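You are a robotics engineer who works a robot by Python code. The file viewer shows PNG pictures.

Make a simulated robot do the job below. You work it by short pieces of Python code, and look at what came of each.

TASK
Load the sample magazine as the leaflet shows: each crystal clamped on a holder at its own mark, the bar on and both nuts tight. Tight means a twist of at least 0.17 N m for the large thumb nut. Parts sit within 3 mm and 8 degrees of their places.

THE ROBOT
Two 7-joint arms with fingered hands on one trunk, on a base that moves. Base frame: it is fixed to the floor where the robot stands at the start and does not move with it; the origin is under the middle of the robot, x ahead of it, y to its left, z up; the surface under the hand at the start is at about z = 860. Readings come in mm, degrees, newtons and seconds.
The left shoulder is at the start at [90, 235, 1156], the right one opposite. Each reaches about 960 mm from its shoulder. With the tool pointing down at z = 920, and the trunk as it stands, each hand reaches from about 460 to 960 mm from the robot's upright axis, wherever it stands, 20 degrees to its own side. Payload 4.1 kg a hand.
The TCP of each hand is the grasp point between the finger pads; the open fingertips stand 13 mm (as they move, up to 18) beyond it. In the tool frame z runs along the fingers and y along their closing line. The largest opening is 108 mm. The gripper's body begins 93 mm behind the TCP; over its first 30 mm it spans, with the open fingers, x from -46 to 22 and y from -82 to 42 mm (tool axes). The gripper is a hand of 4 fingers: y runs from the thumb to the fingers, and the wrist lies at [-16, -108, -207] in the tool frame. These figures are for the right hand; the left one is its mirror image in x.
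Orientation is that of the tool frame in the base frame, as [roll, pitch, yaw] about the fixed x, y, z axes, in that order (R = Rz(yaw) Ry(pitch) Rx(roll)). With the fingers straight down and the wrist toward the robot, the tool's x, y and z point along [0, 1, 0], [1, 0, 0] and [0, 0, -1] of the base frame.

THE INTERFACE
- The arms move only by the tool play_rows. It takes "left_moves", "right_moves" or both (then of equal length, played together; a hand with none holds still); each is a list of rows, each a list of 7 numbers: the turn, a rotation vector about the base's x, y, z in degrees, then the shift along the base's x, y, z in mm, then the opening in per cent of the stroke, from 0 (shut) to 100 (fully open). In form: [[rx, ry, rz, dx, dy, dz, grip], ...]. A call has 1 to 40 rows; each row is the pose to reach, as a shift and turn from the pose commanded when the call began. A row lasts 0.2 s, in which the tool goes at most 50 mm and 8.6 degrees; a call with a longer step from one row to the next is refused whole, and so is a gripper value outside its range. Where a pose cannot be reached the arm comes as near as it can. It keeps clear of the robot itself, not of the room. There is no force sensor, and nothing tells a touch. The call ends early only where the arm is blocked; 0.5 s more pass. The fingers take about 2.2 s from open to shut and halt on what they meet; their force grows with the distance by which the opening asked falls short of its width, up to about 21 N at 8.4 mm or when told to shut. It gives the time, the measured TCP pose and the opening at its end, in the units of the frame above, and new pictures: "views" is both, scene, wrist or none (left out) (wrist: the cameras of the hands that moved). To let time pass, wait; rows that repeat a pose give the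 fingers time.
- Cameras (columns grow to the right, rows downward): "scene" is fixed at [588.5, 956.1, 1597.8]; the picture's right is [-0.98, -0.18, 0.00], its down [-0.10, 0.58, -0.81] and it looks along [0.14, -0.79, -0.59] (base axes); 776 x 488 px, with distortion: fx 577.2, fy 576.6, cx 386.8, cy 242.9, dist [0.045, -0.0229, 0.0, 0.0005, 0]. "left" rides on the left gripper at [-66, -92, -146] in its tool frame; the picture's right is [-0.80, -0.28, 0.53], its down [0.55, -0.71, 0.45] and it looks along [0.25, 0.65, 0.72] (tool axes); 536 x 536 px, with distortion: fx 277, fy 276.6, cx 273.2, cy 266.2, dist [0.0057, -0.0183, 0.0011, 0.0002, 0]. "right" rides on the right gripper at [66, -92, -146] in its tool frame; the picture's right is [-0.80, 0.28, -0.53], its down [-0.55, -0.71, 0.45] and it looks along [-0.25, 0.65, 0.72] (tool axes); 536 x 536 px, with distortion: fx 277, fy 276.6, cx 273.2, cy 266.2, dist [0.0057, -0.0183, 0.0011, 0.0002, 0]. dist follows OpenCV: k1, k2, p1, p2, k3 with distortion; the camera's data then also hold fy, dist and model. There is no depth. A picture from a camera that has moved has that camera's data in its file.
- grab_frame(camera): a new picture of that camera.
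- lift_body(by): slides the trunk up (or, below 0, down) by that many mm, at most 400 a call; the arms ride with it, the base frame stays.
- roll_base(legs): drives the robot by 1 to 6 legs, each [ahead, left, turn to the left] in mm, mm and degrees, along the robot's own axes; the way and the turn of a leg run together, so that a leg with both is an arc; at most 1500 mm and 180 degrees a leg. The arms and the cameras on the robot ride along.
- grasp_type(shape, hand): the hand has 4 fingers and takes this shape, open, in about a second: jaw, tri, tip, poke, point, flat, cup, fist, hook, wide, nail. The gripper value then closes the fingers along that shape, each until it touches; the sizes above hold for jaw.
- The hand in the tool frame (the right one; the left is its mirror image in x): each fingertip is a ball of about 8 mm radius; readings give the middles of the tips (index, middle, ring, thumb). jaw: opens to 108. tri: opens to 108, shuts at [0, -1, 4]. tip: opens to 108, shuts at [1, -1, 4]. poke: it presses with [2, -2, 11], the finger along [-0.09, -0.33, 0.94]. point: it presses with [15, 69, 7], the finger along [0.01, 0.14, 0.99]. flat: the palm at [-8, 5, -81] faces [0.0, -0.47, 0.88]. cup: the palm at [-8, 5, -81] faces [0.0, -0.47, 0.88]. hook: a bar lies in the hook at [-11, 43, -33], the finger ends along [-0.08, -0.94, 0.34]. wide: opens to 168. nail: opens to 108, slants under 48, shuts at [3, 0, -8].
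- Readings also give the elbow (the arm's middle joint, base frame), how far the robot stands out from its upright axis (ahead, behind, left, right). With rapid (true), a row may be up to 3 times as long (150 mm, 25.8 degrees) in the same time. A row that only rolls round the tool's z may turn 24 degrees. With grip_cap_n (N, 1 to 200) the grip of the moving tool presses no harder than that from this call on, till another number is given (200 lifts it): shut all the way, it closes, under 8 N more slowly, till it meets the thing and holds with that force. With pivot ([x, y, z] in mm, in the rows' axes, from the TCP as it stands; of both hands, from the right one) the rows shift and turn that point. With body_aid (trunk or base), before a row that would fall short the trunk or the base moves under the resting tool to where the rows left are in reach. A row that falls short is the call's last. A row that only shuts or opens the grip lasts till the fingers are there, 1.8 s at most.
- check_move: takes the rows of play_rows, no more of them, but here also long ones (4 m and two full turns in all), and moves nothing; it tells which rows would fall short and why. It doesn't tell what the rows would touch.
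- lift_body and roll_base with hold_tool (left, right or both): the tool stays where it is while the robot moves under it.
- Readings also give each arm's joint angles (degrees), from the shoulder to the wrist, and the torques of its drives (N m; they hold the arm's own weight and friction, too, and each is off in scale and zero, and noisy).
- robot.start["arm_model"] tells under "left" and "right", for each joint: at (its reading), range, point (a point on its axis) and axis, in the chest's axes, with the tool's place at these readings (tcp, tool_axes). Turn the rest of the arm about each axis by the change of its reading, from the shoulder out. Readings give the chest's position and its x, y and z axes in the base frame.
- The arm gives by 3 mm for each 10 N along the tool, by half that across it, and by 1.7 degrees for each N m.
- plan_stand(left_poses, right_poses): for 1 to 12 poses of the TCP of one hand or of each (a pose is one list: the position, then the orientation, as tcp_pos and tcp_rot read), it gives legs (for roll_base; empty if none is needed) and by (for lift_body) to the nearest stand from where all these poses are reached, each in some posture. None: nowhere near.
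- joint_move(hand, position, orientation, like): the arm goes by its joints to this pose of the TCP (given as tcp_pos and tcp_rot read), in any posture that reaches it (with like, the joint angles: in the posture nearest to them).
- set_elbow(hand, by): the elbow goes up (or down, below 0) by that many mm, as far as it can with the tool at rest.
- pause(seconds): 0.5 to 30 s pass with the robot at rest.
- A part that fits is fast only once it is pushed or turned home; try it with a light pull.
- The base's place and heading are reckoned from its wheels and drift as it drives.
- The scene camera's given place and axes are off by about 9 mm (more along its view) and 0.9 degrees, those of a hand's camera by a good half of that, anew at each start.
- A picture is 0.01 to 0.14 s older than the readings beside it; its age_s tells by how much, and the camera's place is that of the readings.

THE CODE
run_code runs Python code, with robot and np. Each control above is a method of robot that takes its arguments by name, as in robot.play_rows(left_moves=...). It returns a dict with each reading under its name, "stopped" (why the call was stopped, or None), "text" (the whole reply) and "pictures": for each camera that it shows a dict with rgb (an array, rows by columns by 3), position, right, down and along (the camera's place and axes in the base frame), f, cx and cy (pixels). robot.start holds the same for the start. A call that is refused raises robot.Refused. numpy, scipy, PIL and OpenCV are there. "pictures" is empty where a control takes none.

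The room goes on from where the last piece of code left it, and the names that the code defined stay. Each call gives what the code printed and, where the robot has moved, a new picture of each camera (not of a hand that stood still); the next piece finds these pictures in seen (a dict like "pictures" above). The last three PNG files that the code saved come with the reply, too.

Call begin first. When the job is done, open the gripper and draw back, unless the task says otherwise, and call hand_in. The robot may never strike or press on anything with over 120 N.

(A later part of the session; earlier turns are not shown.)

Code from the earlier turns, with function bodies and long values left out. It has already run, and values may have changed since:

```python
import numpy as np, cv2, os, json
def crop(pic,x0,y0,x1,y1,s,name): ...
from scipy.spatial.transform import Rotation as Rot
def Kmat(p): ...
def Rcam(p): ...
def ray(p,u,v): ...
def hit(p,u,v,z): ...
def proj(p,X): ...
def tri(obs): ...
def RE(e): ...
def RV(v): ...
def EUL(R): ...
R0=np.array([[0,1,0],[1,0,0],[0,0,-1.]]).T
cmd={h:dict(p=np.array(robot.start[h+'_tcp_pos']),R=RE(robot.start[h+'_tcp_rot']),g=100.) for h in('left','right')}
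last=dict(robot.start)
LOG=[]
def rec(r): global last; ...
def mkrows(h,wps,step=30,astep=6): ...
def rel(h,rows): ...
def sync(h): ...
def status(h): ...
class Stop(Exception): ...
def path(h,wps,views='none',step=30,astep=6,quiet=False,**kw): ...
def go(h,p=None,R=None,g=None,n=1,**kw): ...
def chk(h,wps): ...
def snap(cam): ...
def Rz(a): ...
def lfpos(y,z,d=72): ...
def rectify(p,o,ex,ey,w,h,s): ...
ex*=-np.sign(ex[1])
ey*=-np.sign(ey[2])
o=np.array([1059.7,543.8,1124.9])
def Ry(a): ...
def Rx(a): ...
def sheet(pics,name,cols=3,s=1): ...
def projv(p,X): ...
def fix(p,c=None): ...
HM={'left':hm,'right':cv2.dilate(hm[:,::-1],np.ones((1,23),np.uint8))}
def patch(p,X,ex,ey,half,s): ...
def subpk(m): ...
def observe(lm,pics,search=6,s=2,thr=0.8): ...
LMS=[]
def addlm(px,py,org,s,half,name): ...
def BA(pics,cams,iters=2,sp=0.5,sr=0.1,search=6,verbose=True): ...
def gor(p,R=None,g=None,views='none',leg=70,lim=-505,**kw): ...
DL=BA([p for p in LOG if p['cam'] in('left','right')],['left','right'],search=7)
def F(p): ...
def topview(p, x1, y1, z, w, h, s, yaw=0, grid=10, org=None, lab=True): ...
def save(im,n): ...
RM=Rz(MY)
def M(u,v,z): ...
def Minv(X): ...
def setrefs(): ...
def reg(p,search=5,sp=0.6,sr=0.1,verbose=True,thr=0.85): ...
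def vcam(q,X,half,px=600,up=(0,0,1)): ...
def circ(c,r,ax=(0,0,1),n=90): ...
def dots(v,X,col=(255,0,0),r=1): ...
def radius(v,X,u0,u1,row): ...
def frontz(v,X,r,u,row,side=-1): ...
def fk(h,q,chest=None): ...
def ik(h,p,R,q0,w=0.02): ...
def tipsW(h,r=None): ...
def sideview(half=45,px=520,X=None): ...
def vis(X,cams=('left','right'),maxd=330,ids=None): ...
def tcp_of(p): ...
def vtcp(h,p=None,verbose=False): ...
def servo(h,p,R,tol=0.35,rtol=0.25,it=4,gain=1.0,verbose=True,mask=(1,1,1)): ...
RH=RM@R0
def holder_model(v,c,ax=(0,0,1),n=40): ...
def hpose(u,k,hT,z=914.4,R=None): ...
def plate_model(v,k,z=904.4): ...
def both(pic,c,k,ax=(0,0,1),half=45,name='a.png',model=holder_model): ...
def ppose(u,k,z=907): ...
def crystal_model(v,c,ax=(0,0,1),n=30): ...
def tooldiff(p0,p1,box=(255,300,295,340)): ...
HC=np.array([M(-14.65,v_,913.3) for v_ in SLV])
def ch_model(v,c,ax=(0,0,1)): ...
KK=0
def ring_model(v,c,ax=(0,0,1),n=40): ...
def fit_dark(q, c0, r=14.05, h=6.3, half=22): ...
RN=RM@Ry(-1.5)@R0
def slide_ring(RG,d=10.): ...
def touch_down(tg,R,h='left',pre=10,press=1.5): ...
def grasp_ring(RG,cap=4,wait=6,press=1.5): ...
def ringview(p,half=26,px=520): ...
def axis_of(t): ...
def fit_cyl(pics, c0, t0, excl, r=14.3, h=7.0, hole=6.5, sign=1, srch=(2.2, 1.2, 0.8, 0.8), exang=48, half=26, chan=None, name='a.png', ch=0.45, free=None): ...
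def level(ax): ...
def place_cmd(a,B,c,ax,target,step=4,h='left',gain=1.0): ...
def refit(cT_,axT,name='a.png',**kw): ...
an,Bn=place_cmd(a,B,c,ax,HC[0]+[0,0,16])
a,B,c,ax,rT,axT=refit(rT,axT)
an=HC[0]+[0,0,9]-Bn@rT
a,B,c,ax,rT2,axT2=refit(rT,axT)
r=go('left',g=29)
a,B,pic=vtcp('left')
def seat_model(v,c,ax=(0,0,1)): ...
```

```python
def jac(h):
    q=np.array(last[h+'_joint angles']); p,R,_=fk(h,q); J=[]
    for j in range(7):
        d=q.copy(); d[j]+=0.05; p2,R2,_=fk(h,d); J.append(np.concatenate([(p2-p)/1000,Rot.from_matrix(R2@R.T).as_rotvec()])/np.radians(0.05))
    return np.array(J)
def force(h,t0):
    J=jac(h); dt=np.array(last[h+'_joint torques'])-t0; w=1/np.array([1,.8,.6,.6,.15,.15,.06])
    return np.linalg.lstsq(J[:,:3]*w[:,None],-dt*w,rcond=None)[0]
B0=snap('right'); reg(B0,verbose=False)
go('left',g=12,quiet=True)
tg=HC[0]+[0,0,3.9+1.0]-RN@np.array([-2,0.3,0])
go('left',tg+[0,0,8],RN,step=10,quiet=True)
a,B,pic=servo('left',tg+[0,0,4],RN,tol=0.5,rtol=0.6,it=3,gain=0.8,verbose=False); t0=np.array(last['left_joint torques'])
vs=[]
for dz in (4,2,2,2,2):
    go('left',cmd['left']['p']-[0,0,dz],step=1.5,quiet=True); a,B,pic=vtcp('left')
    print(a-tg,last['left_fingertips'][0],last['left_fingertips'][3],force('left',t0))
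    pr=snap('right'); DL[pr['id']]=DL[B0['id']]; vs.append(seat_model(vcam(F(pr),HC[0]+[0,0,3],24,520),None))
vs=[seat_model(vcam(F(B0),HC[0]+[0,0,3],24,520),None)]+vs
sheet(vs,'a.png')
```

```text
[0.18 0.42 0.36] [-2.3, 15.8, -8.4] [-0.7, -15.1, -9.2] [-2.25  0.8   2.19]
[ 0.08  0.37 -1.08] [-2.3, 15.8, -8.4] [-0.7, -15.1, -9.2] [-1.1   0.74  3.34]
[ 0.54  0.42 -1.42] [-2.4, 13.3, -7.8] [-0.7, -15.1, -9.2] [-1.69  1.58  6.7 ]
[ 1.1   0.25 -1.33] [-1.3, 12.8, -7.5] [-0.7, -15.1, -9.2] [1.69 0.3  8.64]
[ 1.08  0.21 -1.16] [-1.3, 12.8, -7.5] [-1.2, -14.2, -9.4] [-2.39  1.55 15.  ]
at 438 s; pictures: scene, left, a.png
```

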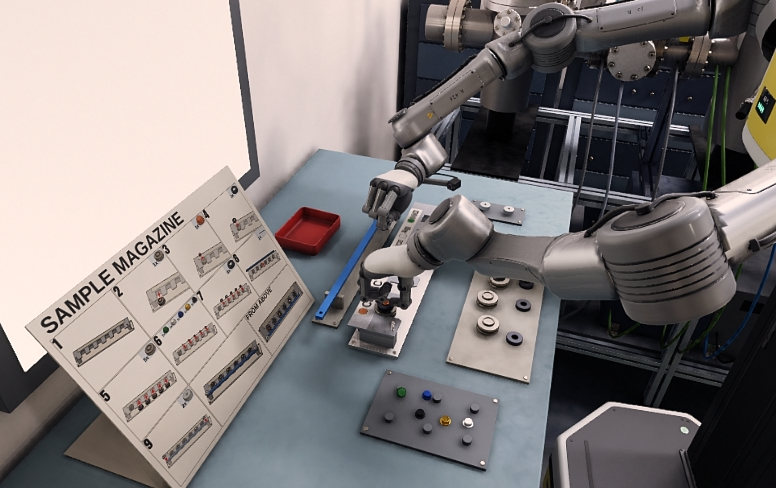

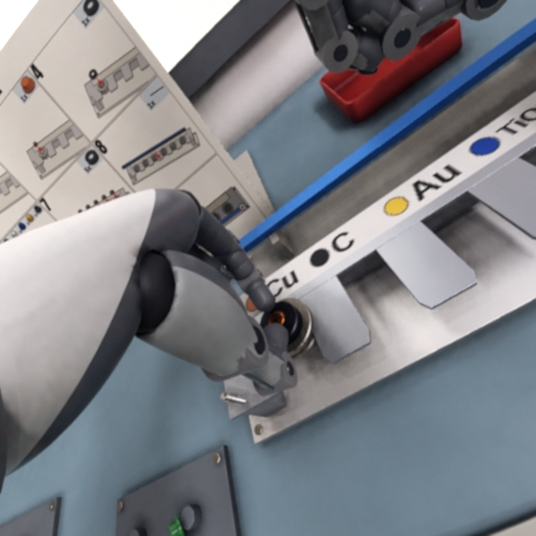

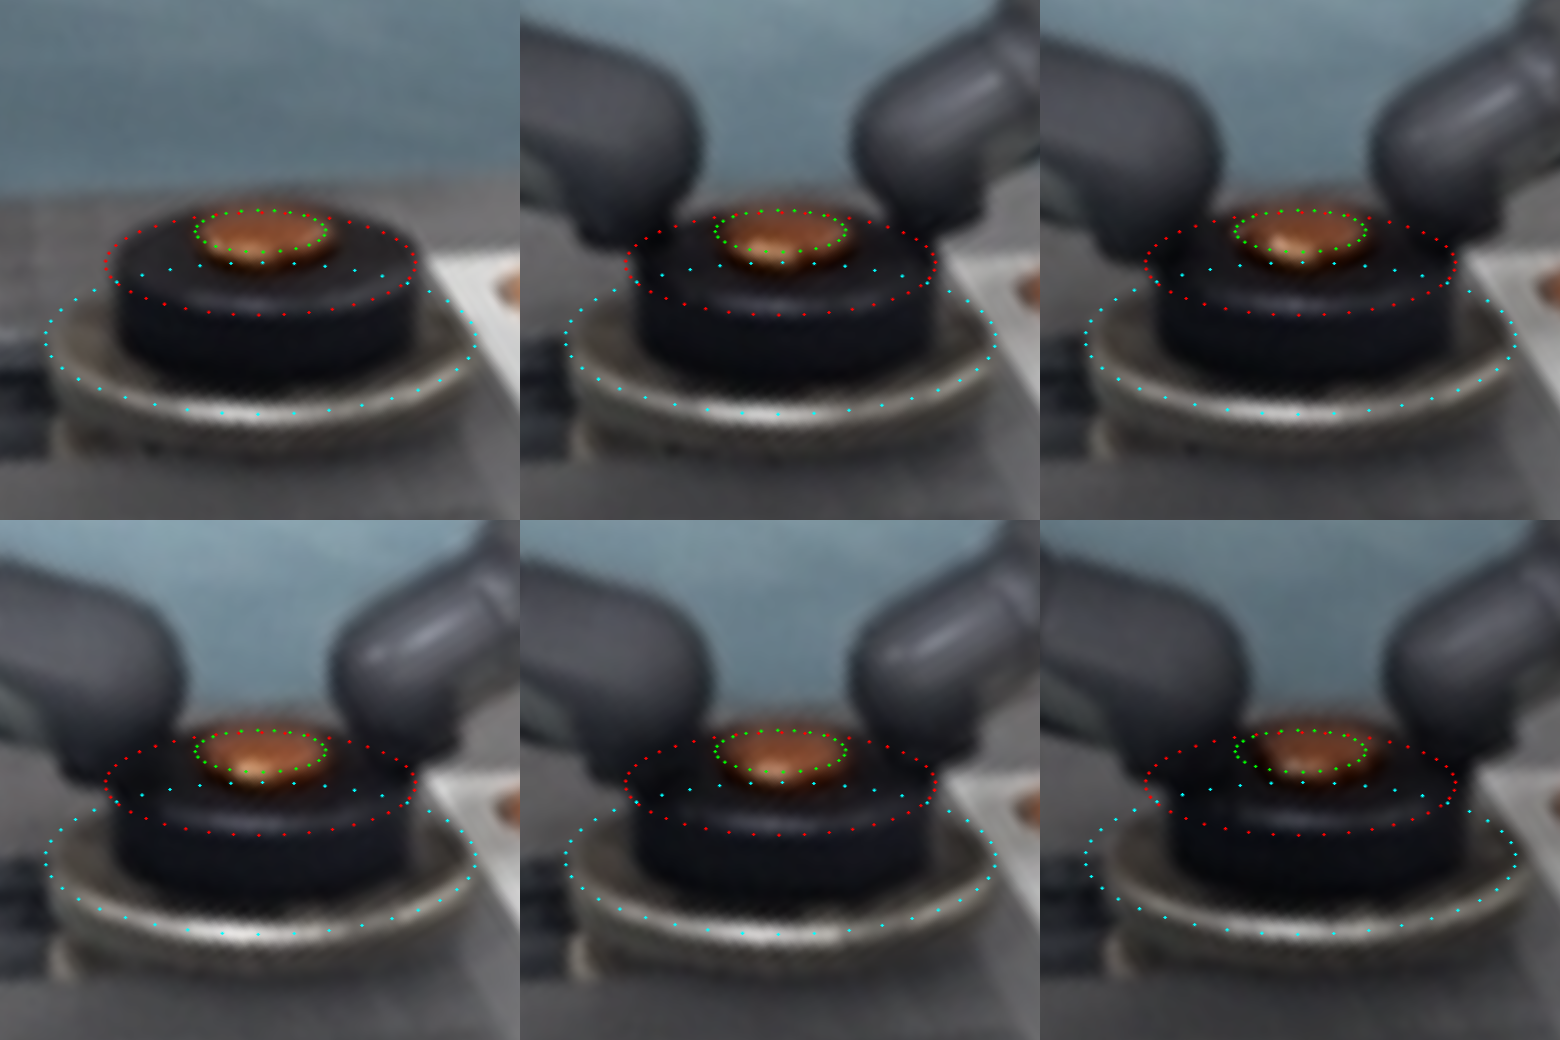

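```python
go('left',cmd['left']['p']+[0,0,10],step=2.5,quiet=True)
go('left',cmd['left']['p']+[0,10,30],step=10,quiet=True)
def stack(ids,org,w,h,s):
    acc=0;W=0
    for i in ids:
        q=F(LOG[i]); im=rectify(q,org,ex,ey,w,h,s).astype(float)
        g=np.stack(np.meshgrid(np.arange(im.shape[1])/s,np.arange(im.shape[0])/s),-1); X=org+g[...,:1]*ex+g[...,1:]*ey
        uv=projv(q,X).astype(np.float32); m=cv2.remap((1-HM[q['cam']]).astype(np.float32),uv[...,0],uv[...,1],cv2.INTER_LINEAR)
        D=np.linalg.norm(X-q['position'],axis=-1); w_=(m>.99)*(200/D)**6
        acc=acc+im*w_[...,None]; W=W+w_
    out=acc/np.maximum(W,1e-9)[...,None]; out=out+1.2*(out-cv2.GaussianBlur(out,(0,0),s*0.9)); return np.clip(out,0,255).astype(np.uint8)
Xl=np.array([lm['X'] for lm in LMS if lm['name']=='leaf' and lm.get('n')]); c_=Xl.mean(0); n_=np.linalg.svd(Xl-c_)[2][2]; n_*=-np.sign(n_[0]); print(n_,np.abs((Xl-c_)@n_).max())
ex=np.cross([0,0,1],n_); ex/=np.linalg.norm(ex); ex*=-np.sign(ex[1]); ey=np.cross(ex,n_); ey*=-np.sign(ey[2]); o=o-n_*((o-c_)@n_)
ids=[i for i in DL if LOG[i]['cam']=='left']
save(stack(ids,o+ey*200+ex*5,110,90,9),'a.png'); save(stack(ids,o+ey*28+ex*305,110,90,9),'b.png')
```

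```text
[-0.85  0.14  0.5 ] 0.7590026820317405
at 441 s; pictures: scene, left, a.png, b.png
```

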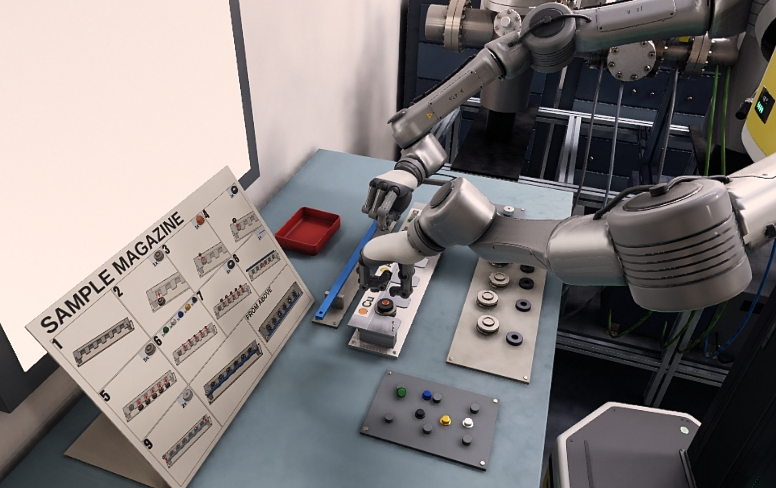

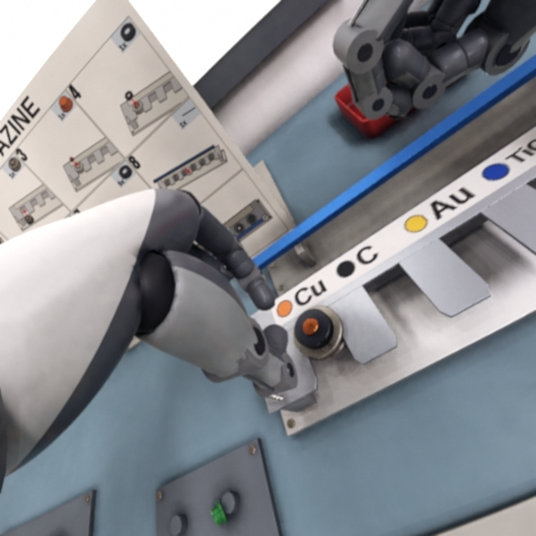

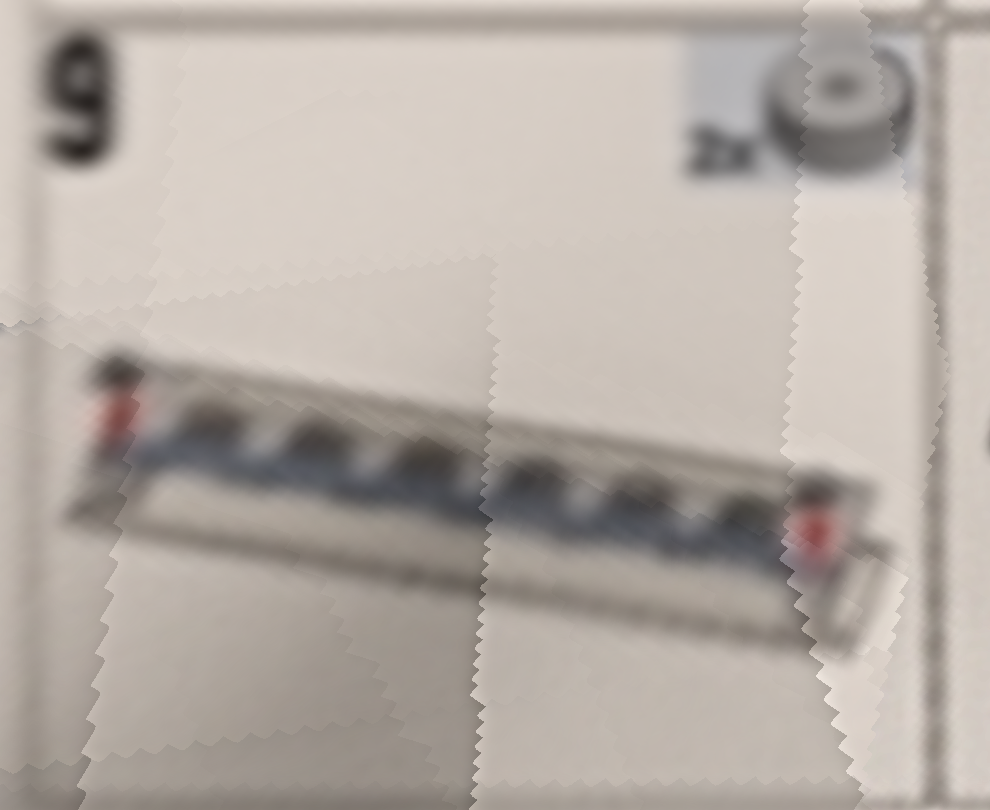

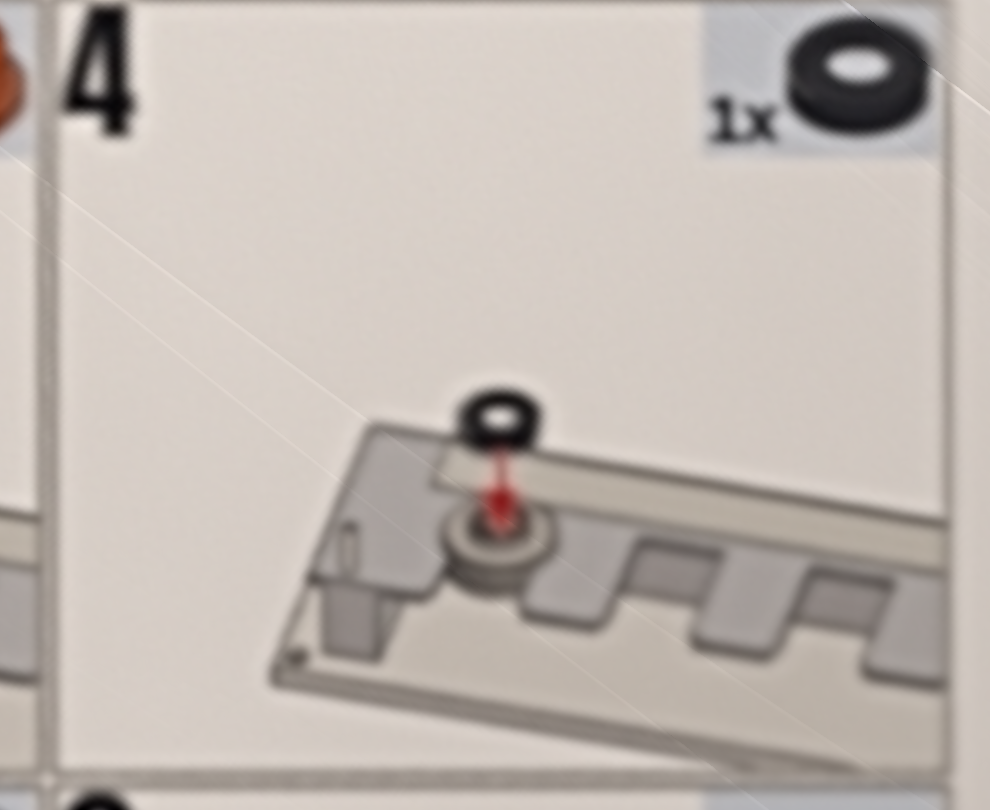

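```python
go('left',g=32,quiet=True)
RL=RM@Ry(-2.5)@R0
tg=HC[0]+[0,0,4.6]-RL@np.array([-1.1,0,-8.2])
go('left',tg+[0,0,12],RL,step=10,quiet=True)
a,B,pic=servo('left',tg+[0,0,10],RL,tol=0.5,rtol=0.6,it=3,gain=0.8,verbose=False)
go('left',cmd['left']['p']-[0,0,10],step=2.5,quiet=True); a,B,pic=vtcp('left'); print(a-tg)
def sv(half=26,px=520): pr=snap('right'); return seat_model(vcam(reg(pr,verbose=False),HC[KK]+[0,0,3],half,px),None)
go('left',g=0,grip_cap_n=4,quiet=True); rec(robot.pause(seconds=0.6)); vs=[sv()]; t0=np.array(last['left_joint torques'])
for dz in (2,2):
    go('left',cmd['left']['p']+[0,0,dz],step=1,quiet=True); a,B,pic=vtcp('left'); print(a-tg,last['left_fingertips'][0],last['left_fingertips'][3],force('left',t0)); vs.append(sv())
sheet(vs,'a.png')
```

```text
[-0.   -0.22 -0.03]
[-0.34 -0.3   2.12] [-1.9, 19.6, -7.7] [0.3, -20.5, -8.7] [ 1.23 -0.51 -1.96]
[-0.77 -0.14  4.26] [-1.6, 17.3, -8.0] [0.0, -20.2, -10.2] [-0.47  0.51 -0.69]
at 449 s; pictures: scene, left, a.png
```

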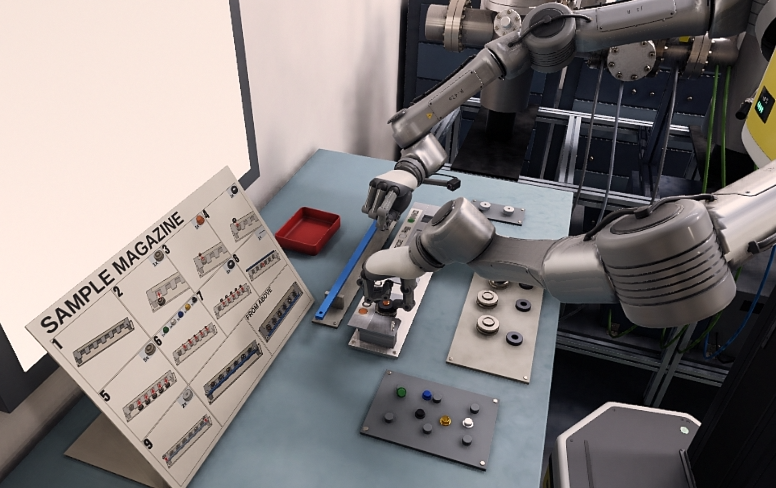

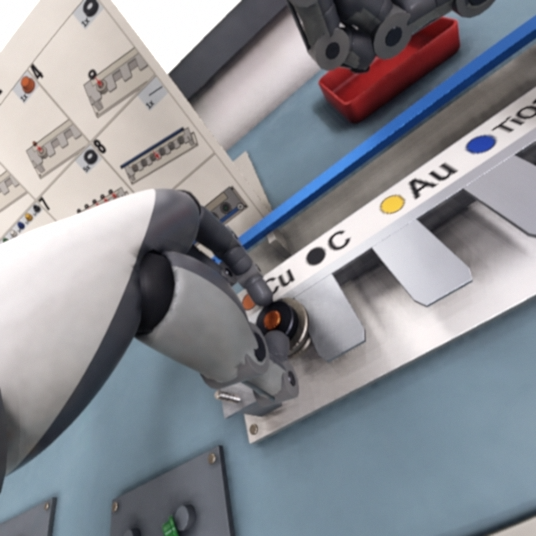

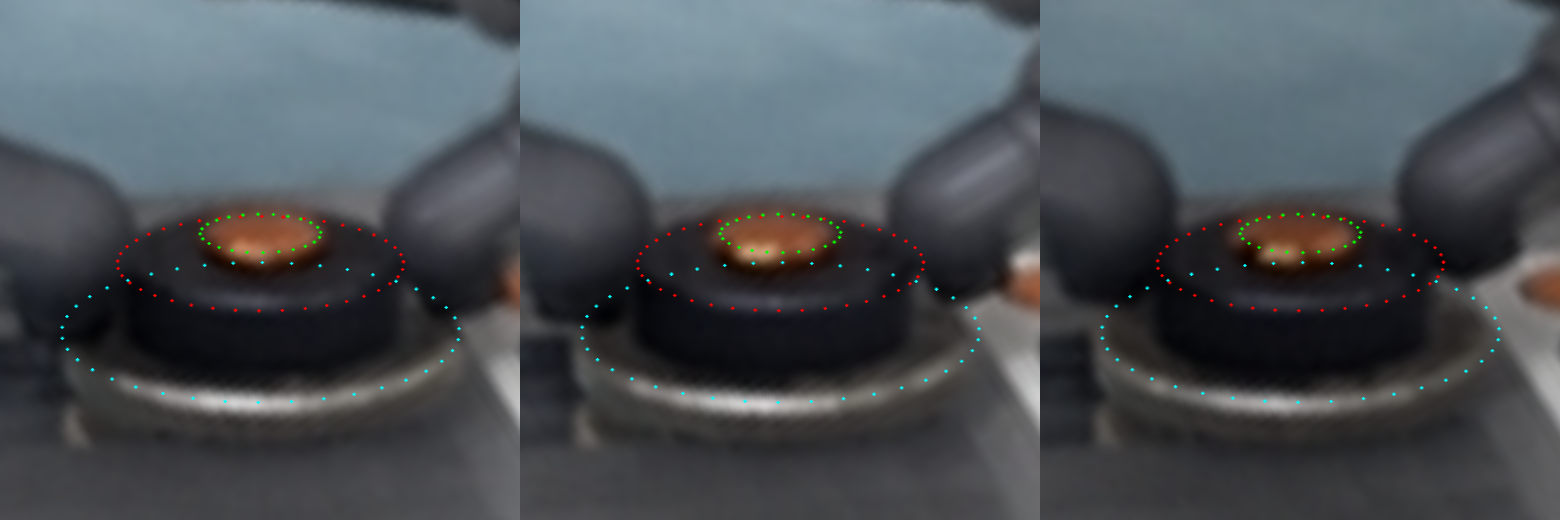

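```python
go('left',g=30,quiet=True)
go('left',cmd['left']['p']+RM@[0,0,-6.3],step=2,quiet=True); a,B,pic=vtcp('left'); print(a-tg,last['left_fingertips'][0],last['left_fingertips'][3])
go('left',g=0,grip_cap_n=7,quiet=True); rec(robot.pause(seconds=0.6)); vs=[sv()]; t0=np.array(last['left_joint torques'])
a,B,pic=vtcp('left'); print(a-tg,last['left_fingertips'][0],last['left_fingertips'][3])
for dz in (2,1.5,1.5):
    go('left',cmd['left']['p']+[0,0,dz],step=1,quiet=True); a,B,pic=vtcp('left'); print(a-tg,last['left_fingertips'][0],last['left_fingertips'][3],force('left',t0)); vs.append(sv())
sheet(vs,'a.png',2,1.4)
```

```text
[-0.14 -0.38 -0.69] [-0.6, 23.5, -7.8] [-0.4, -23.8, -8.7]
[-0.21 -0.21 -0.94] [-2.3, 20.1, -7.8] [-0.2, -19.8, -9.7]
[-0.42 -0.47  0.28] [-2.3, 20.1, -7.8] [-0.5, -20.0, -9.2] [ 0.82  0.19 -2.56]
[-0.18 -0.38  2.4 ] [-2.0, 18.0, -7.4] [-0.1, -18.7, -8.9] [-1.2  -0.02  0.93]
[-0.33 -0.26  2.81] [-1.7, 19.0, -8.3] [-0.1, -18.7, -8.9] [-1.44 -0.96 -0.88]
at 455 s; pictures: scene, a.png
```

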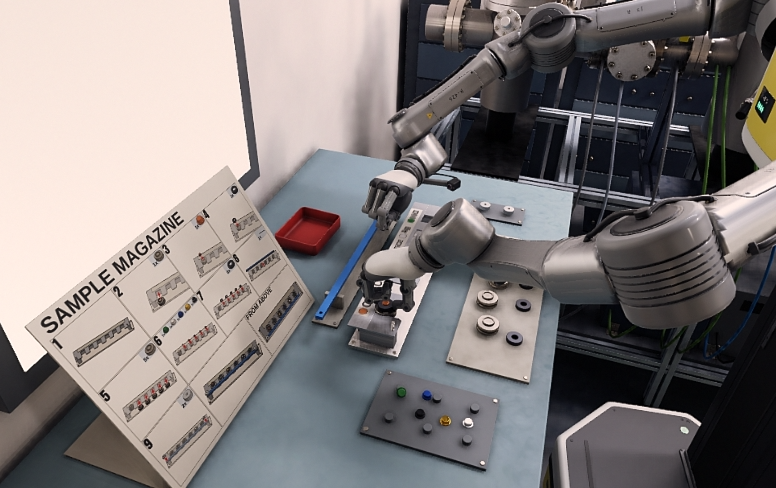

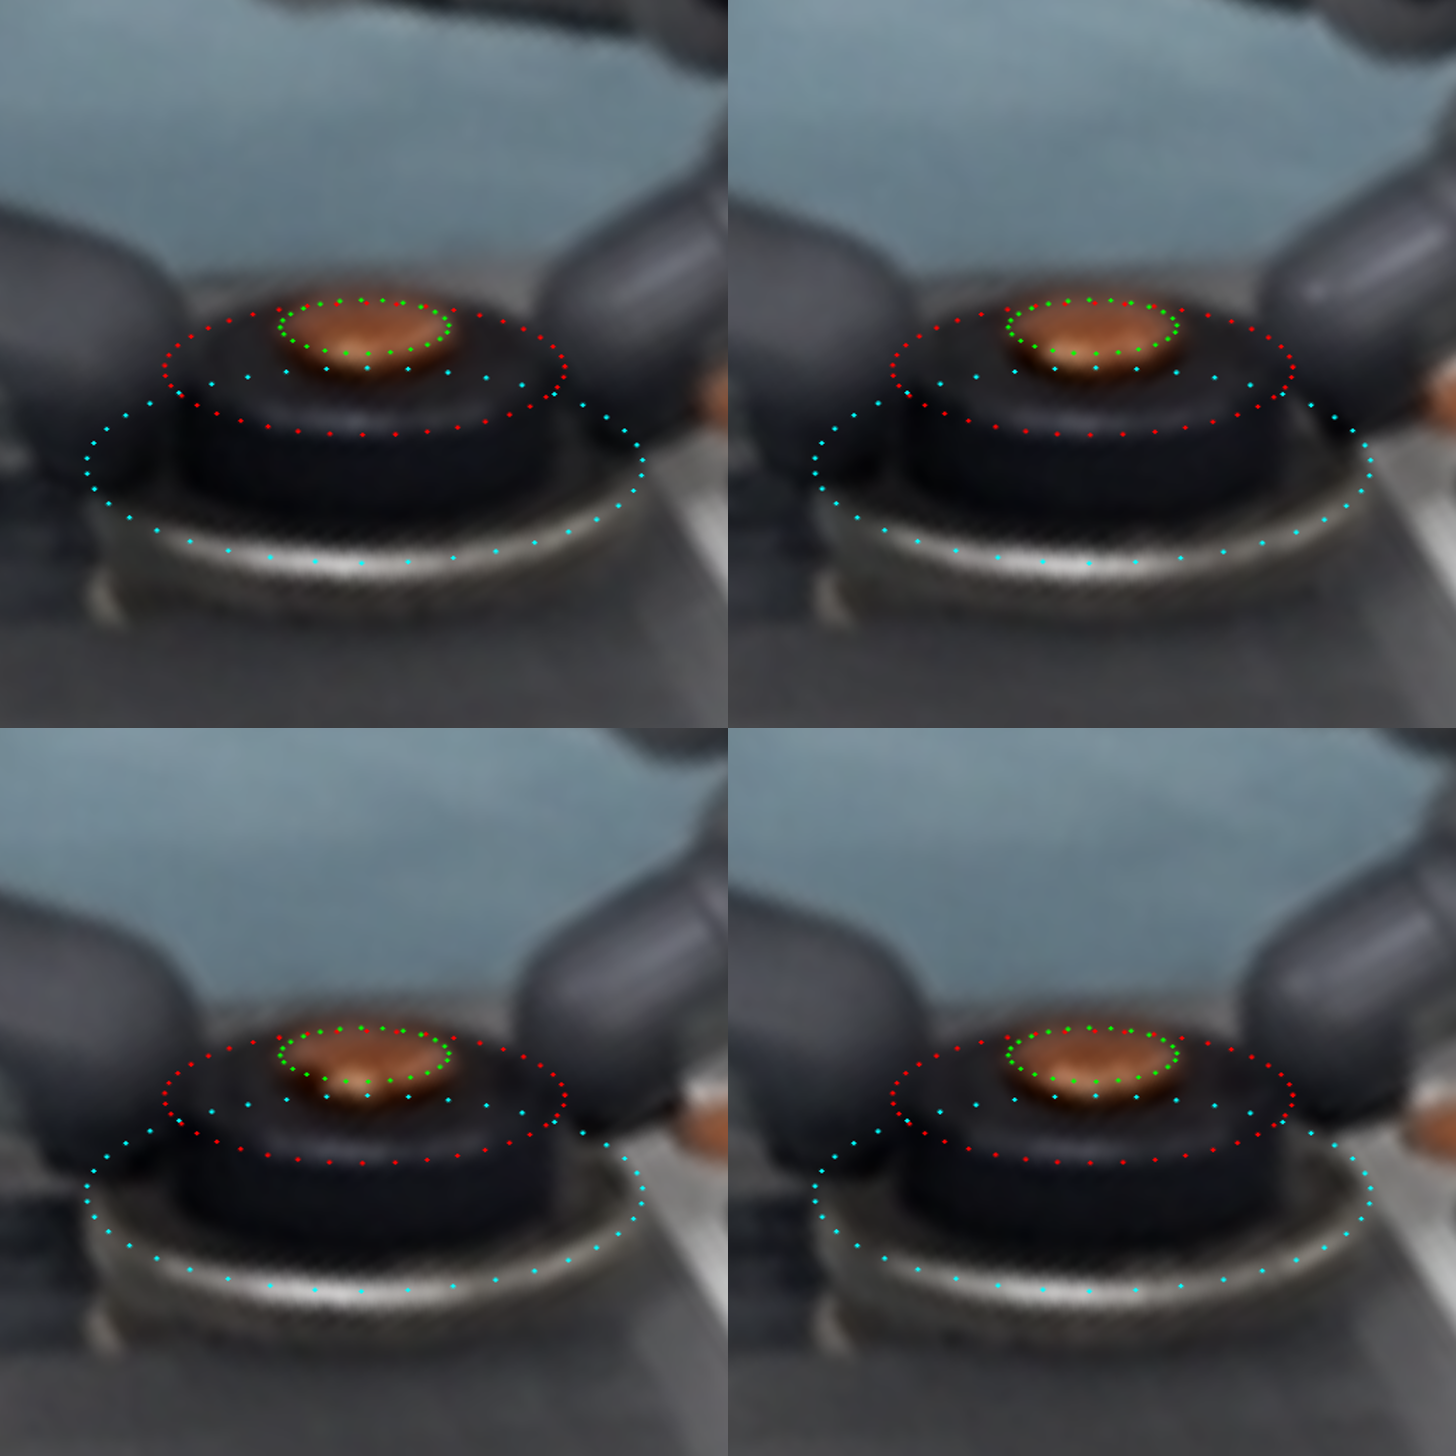

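```python
vs=[]
for dz in (1.3,1.2,1.2,1.2):
    go('left',cmd['left']['p']+[0,0,dz],step=1,quiet=True); a,B,pic=vtcp('left'); print(a-tg,last['left_opening'],last['left_fingertips'][0],last['left_fingertips'][3],force('left',t0)); vs.append(sv())
    if last['left_opening']<14: break
sheet(vs,'a.png',2,1.4)
```

```text
[-0.2  -0.35  3.5 ] 22.5 [-1.7, 19.0, -8.3] [-0.1, -18.7, -8.9] [-0.05 -0.67 -3.11]
[-0.08 -0.45  4.69] 22.5 [-1.8, 18.4, -8.4] [-0.1, -18.7, -8.9] [-0.95  0.21 -5.52]
[-0.15 -0.12  5.48] 19.9 [-2.0, 17.4, -6.5] [-0.1, -18.7, -8.9] [ 0.21 -1.28 -7.79]
[-0.01 -0.08  5.75] 19.7 [-2.0, 17.4, -6.5] [-0.1, -18.7, -8.9] [-0.11 -1.03 -8.41]
at 458 s; pictures: scene, left, a.png
```

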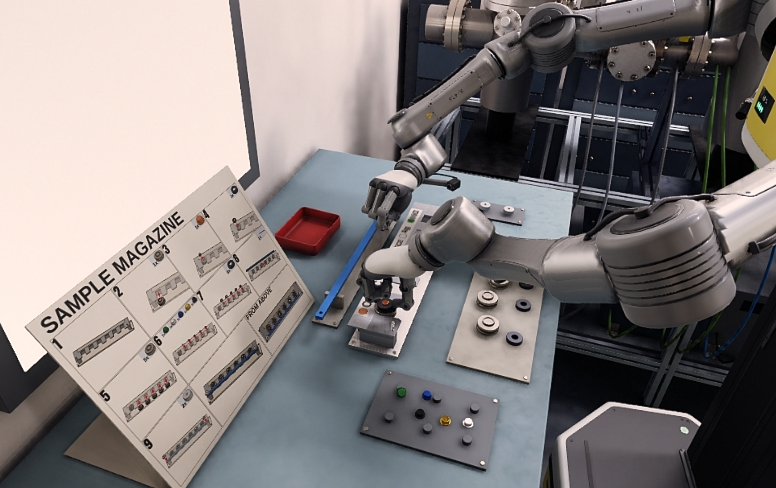

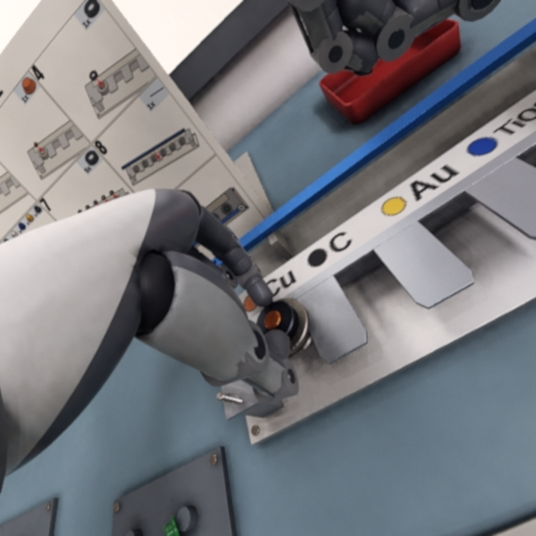

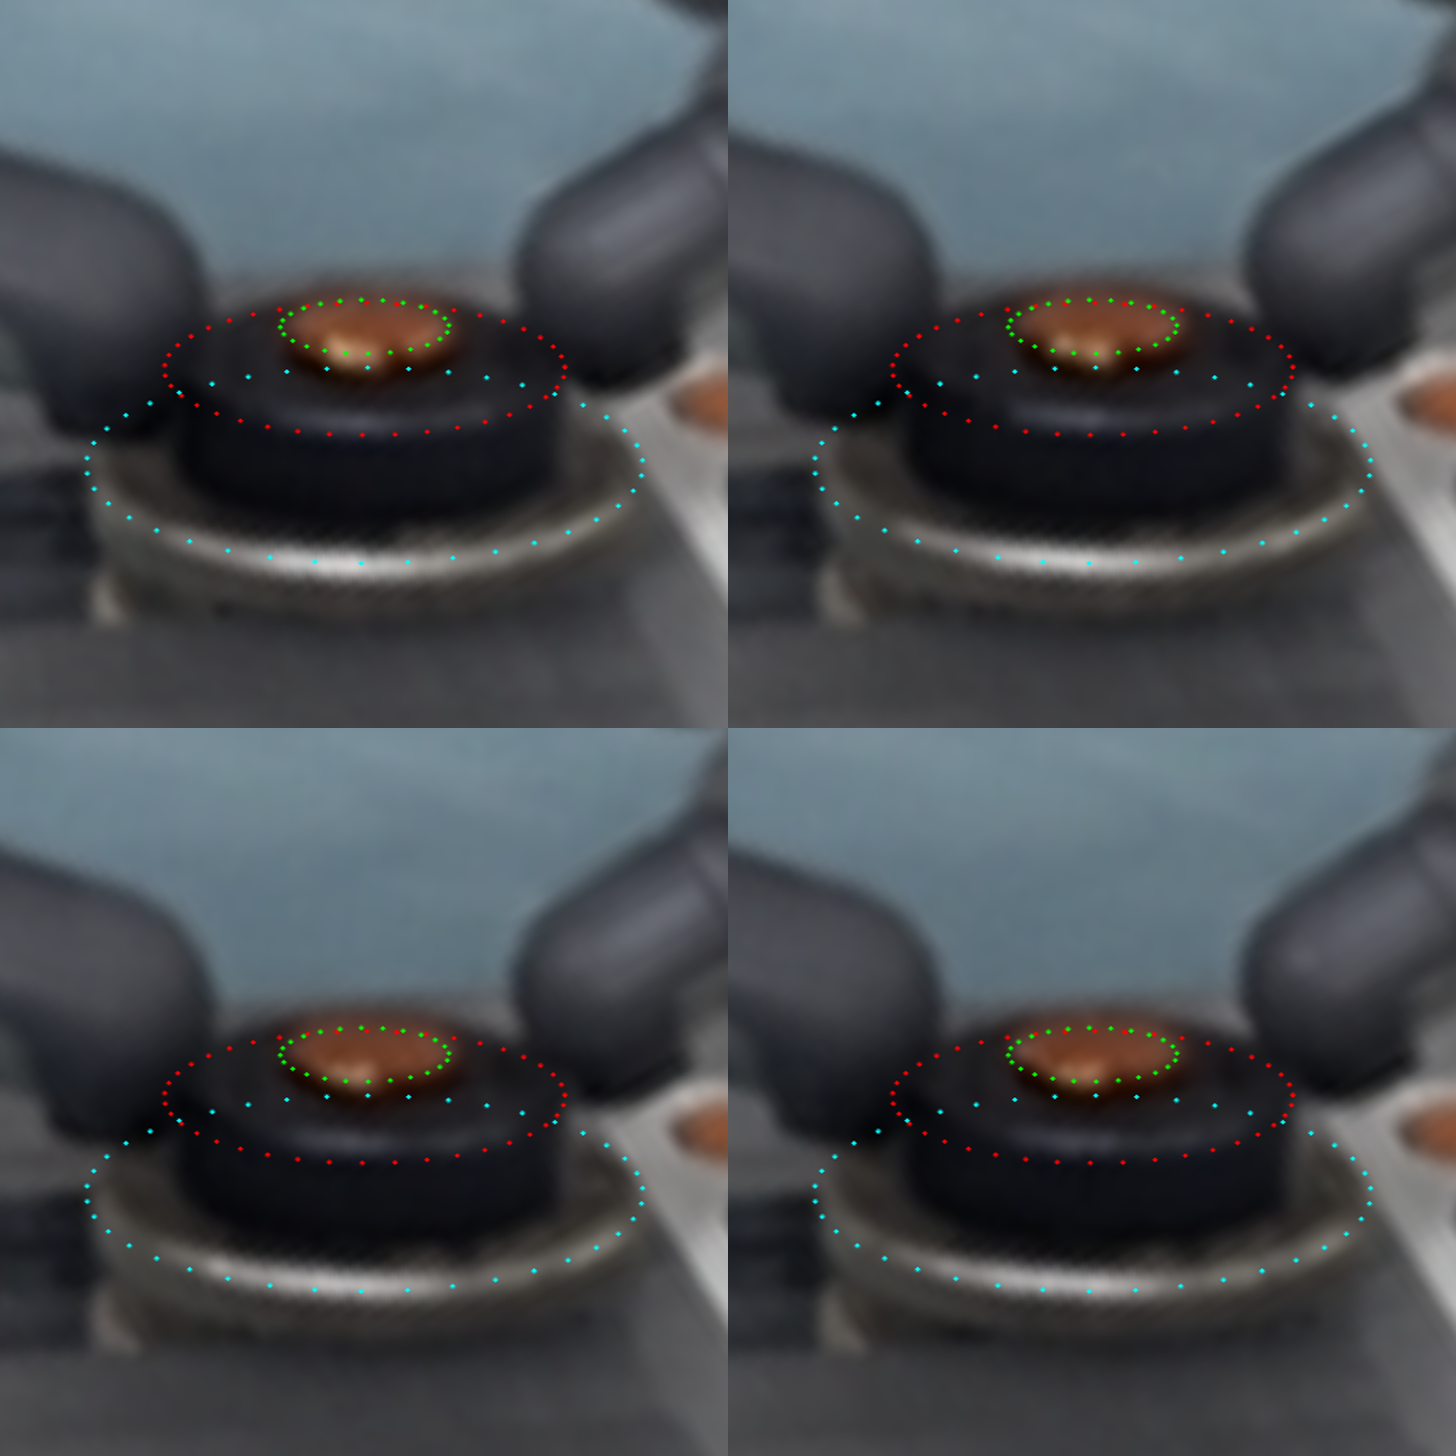

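```python
go('left',cmd['left']['p']+[0,0,-4.2],step=1.2,quiet=True)
go('left',g=30,quiet=True)
go('left',cmd['left']['p']+[0,0,30],step=6,quiet=True)
v1=sv(); save(v1['rgb'],'c.png')
go('left',[620,300,1020],Rz(-30)@R0,step=25,quiet=True)
poses=[([600,260,1080],Rz(-75)@Ry(-50)@R0),([470,300,1120],Rz(-75)@Ry(-50)@R0)]
chk('left',[dict(p=p,R=R) for p,R in poses])
```

```text
every row is in reach
left fingertips at the last pose, as now bent (base frame): [[469.0, 291.0, 1144.0], [466.0, 342.0, 1151.0], [481.0, 356.0, 1154.0], [463.0, 322.0, 1107.0]]
at 464 s; pictures: scene, left, c.png
```

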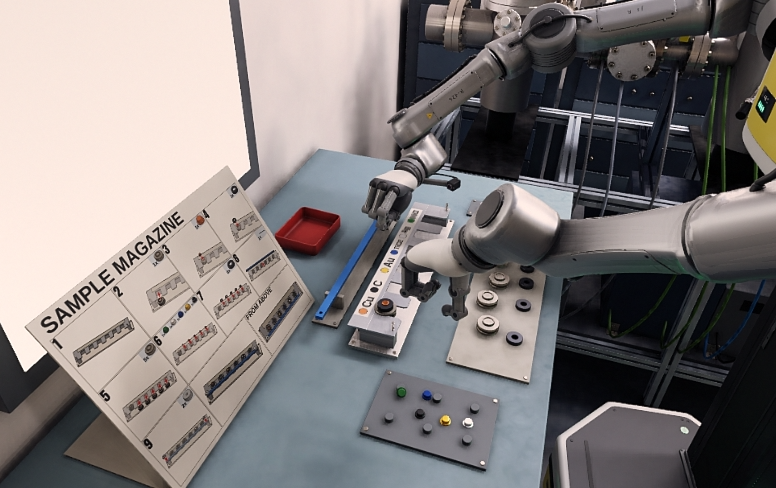

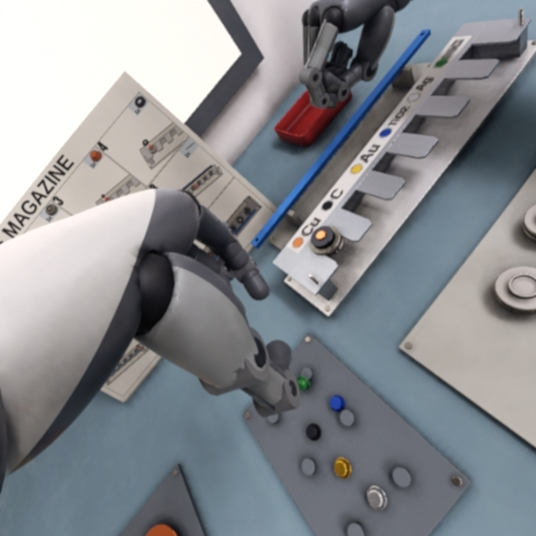

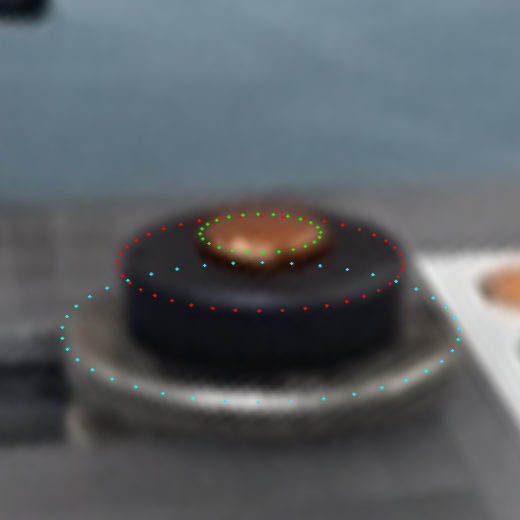

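```python
RGV=[]
for p,R in [([620,260,1080],Rz(-70)@Ry(-35)@R0),([450,280,1100],Rz(-75)@Ry(-35)@R0)]:
    r=go('left',p,R,views='wrist',step=25,astep=5); RGV.append(r['pictures']['left']); print(last['left_elbow'])
crop(RGV[0],200,0,536,336,4,'a.png');crop(RGV[1],200,0,536,336,4,'b.png')
```

```text
left t 466.2 p [ 618.3  259.9 1081. ] err [-1.7 -0.1  1. ] rerr [-0.22  0.03  0.  ] open 33.1 q [71.6, 77.1, -110.1, 98.2, 30.5, 40.1, 40.0]
[294.5, 561.9, 1382.9]
left t 468.2 p [ 448.4  279.9 1100.1] err [-1.6 -0.1  0.1] rerr [0.07 0.12 0.1 ] open 33.1 q [64.8, 97.4, -110.7, 122.3, 20.2, 39.0, 34.3]
[169.2, 605.0, 1425.2]
at 468 s; pictures: scene, left, a.png, b.png
```

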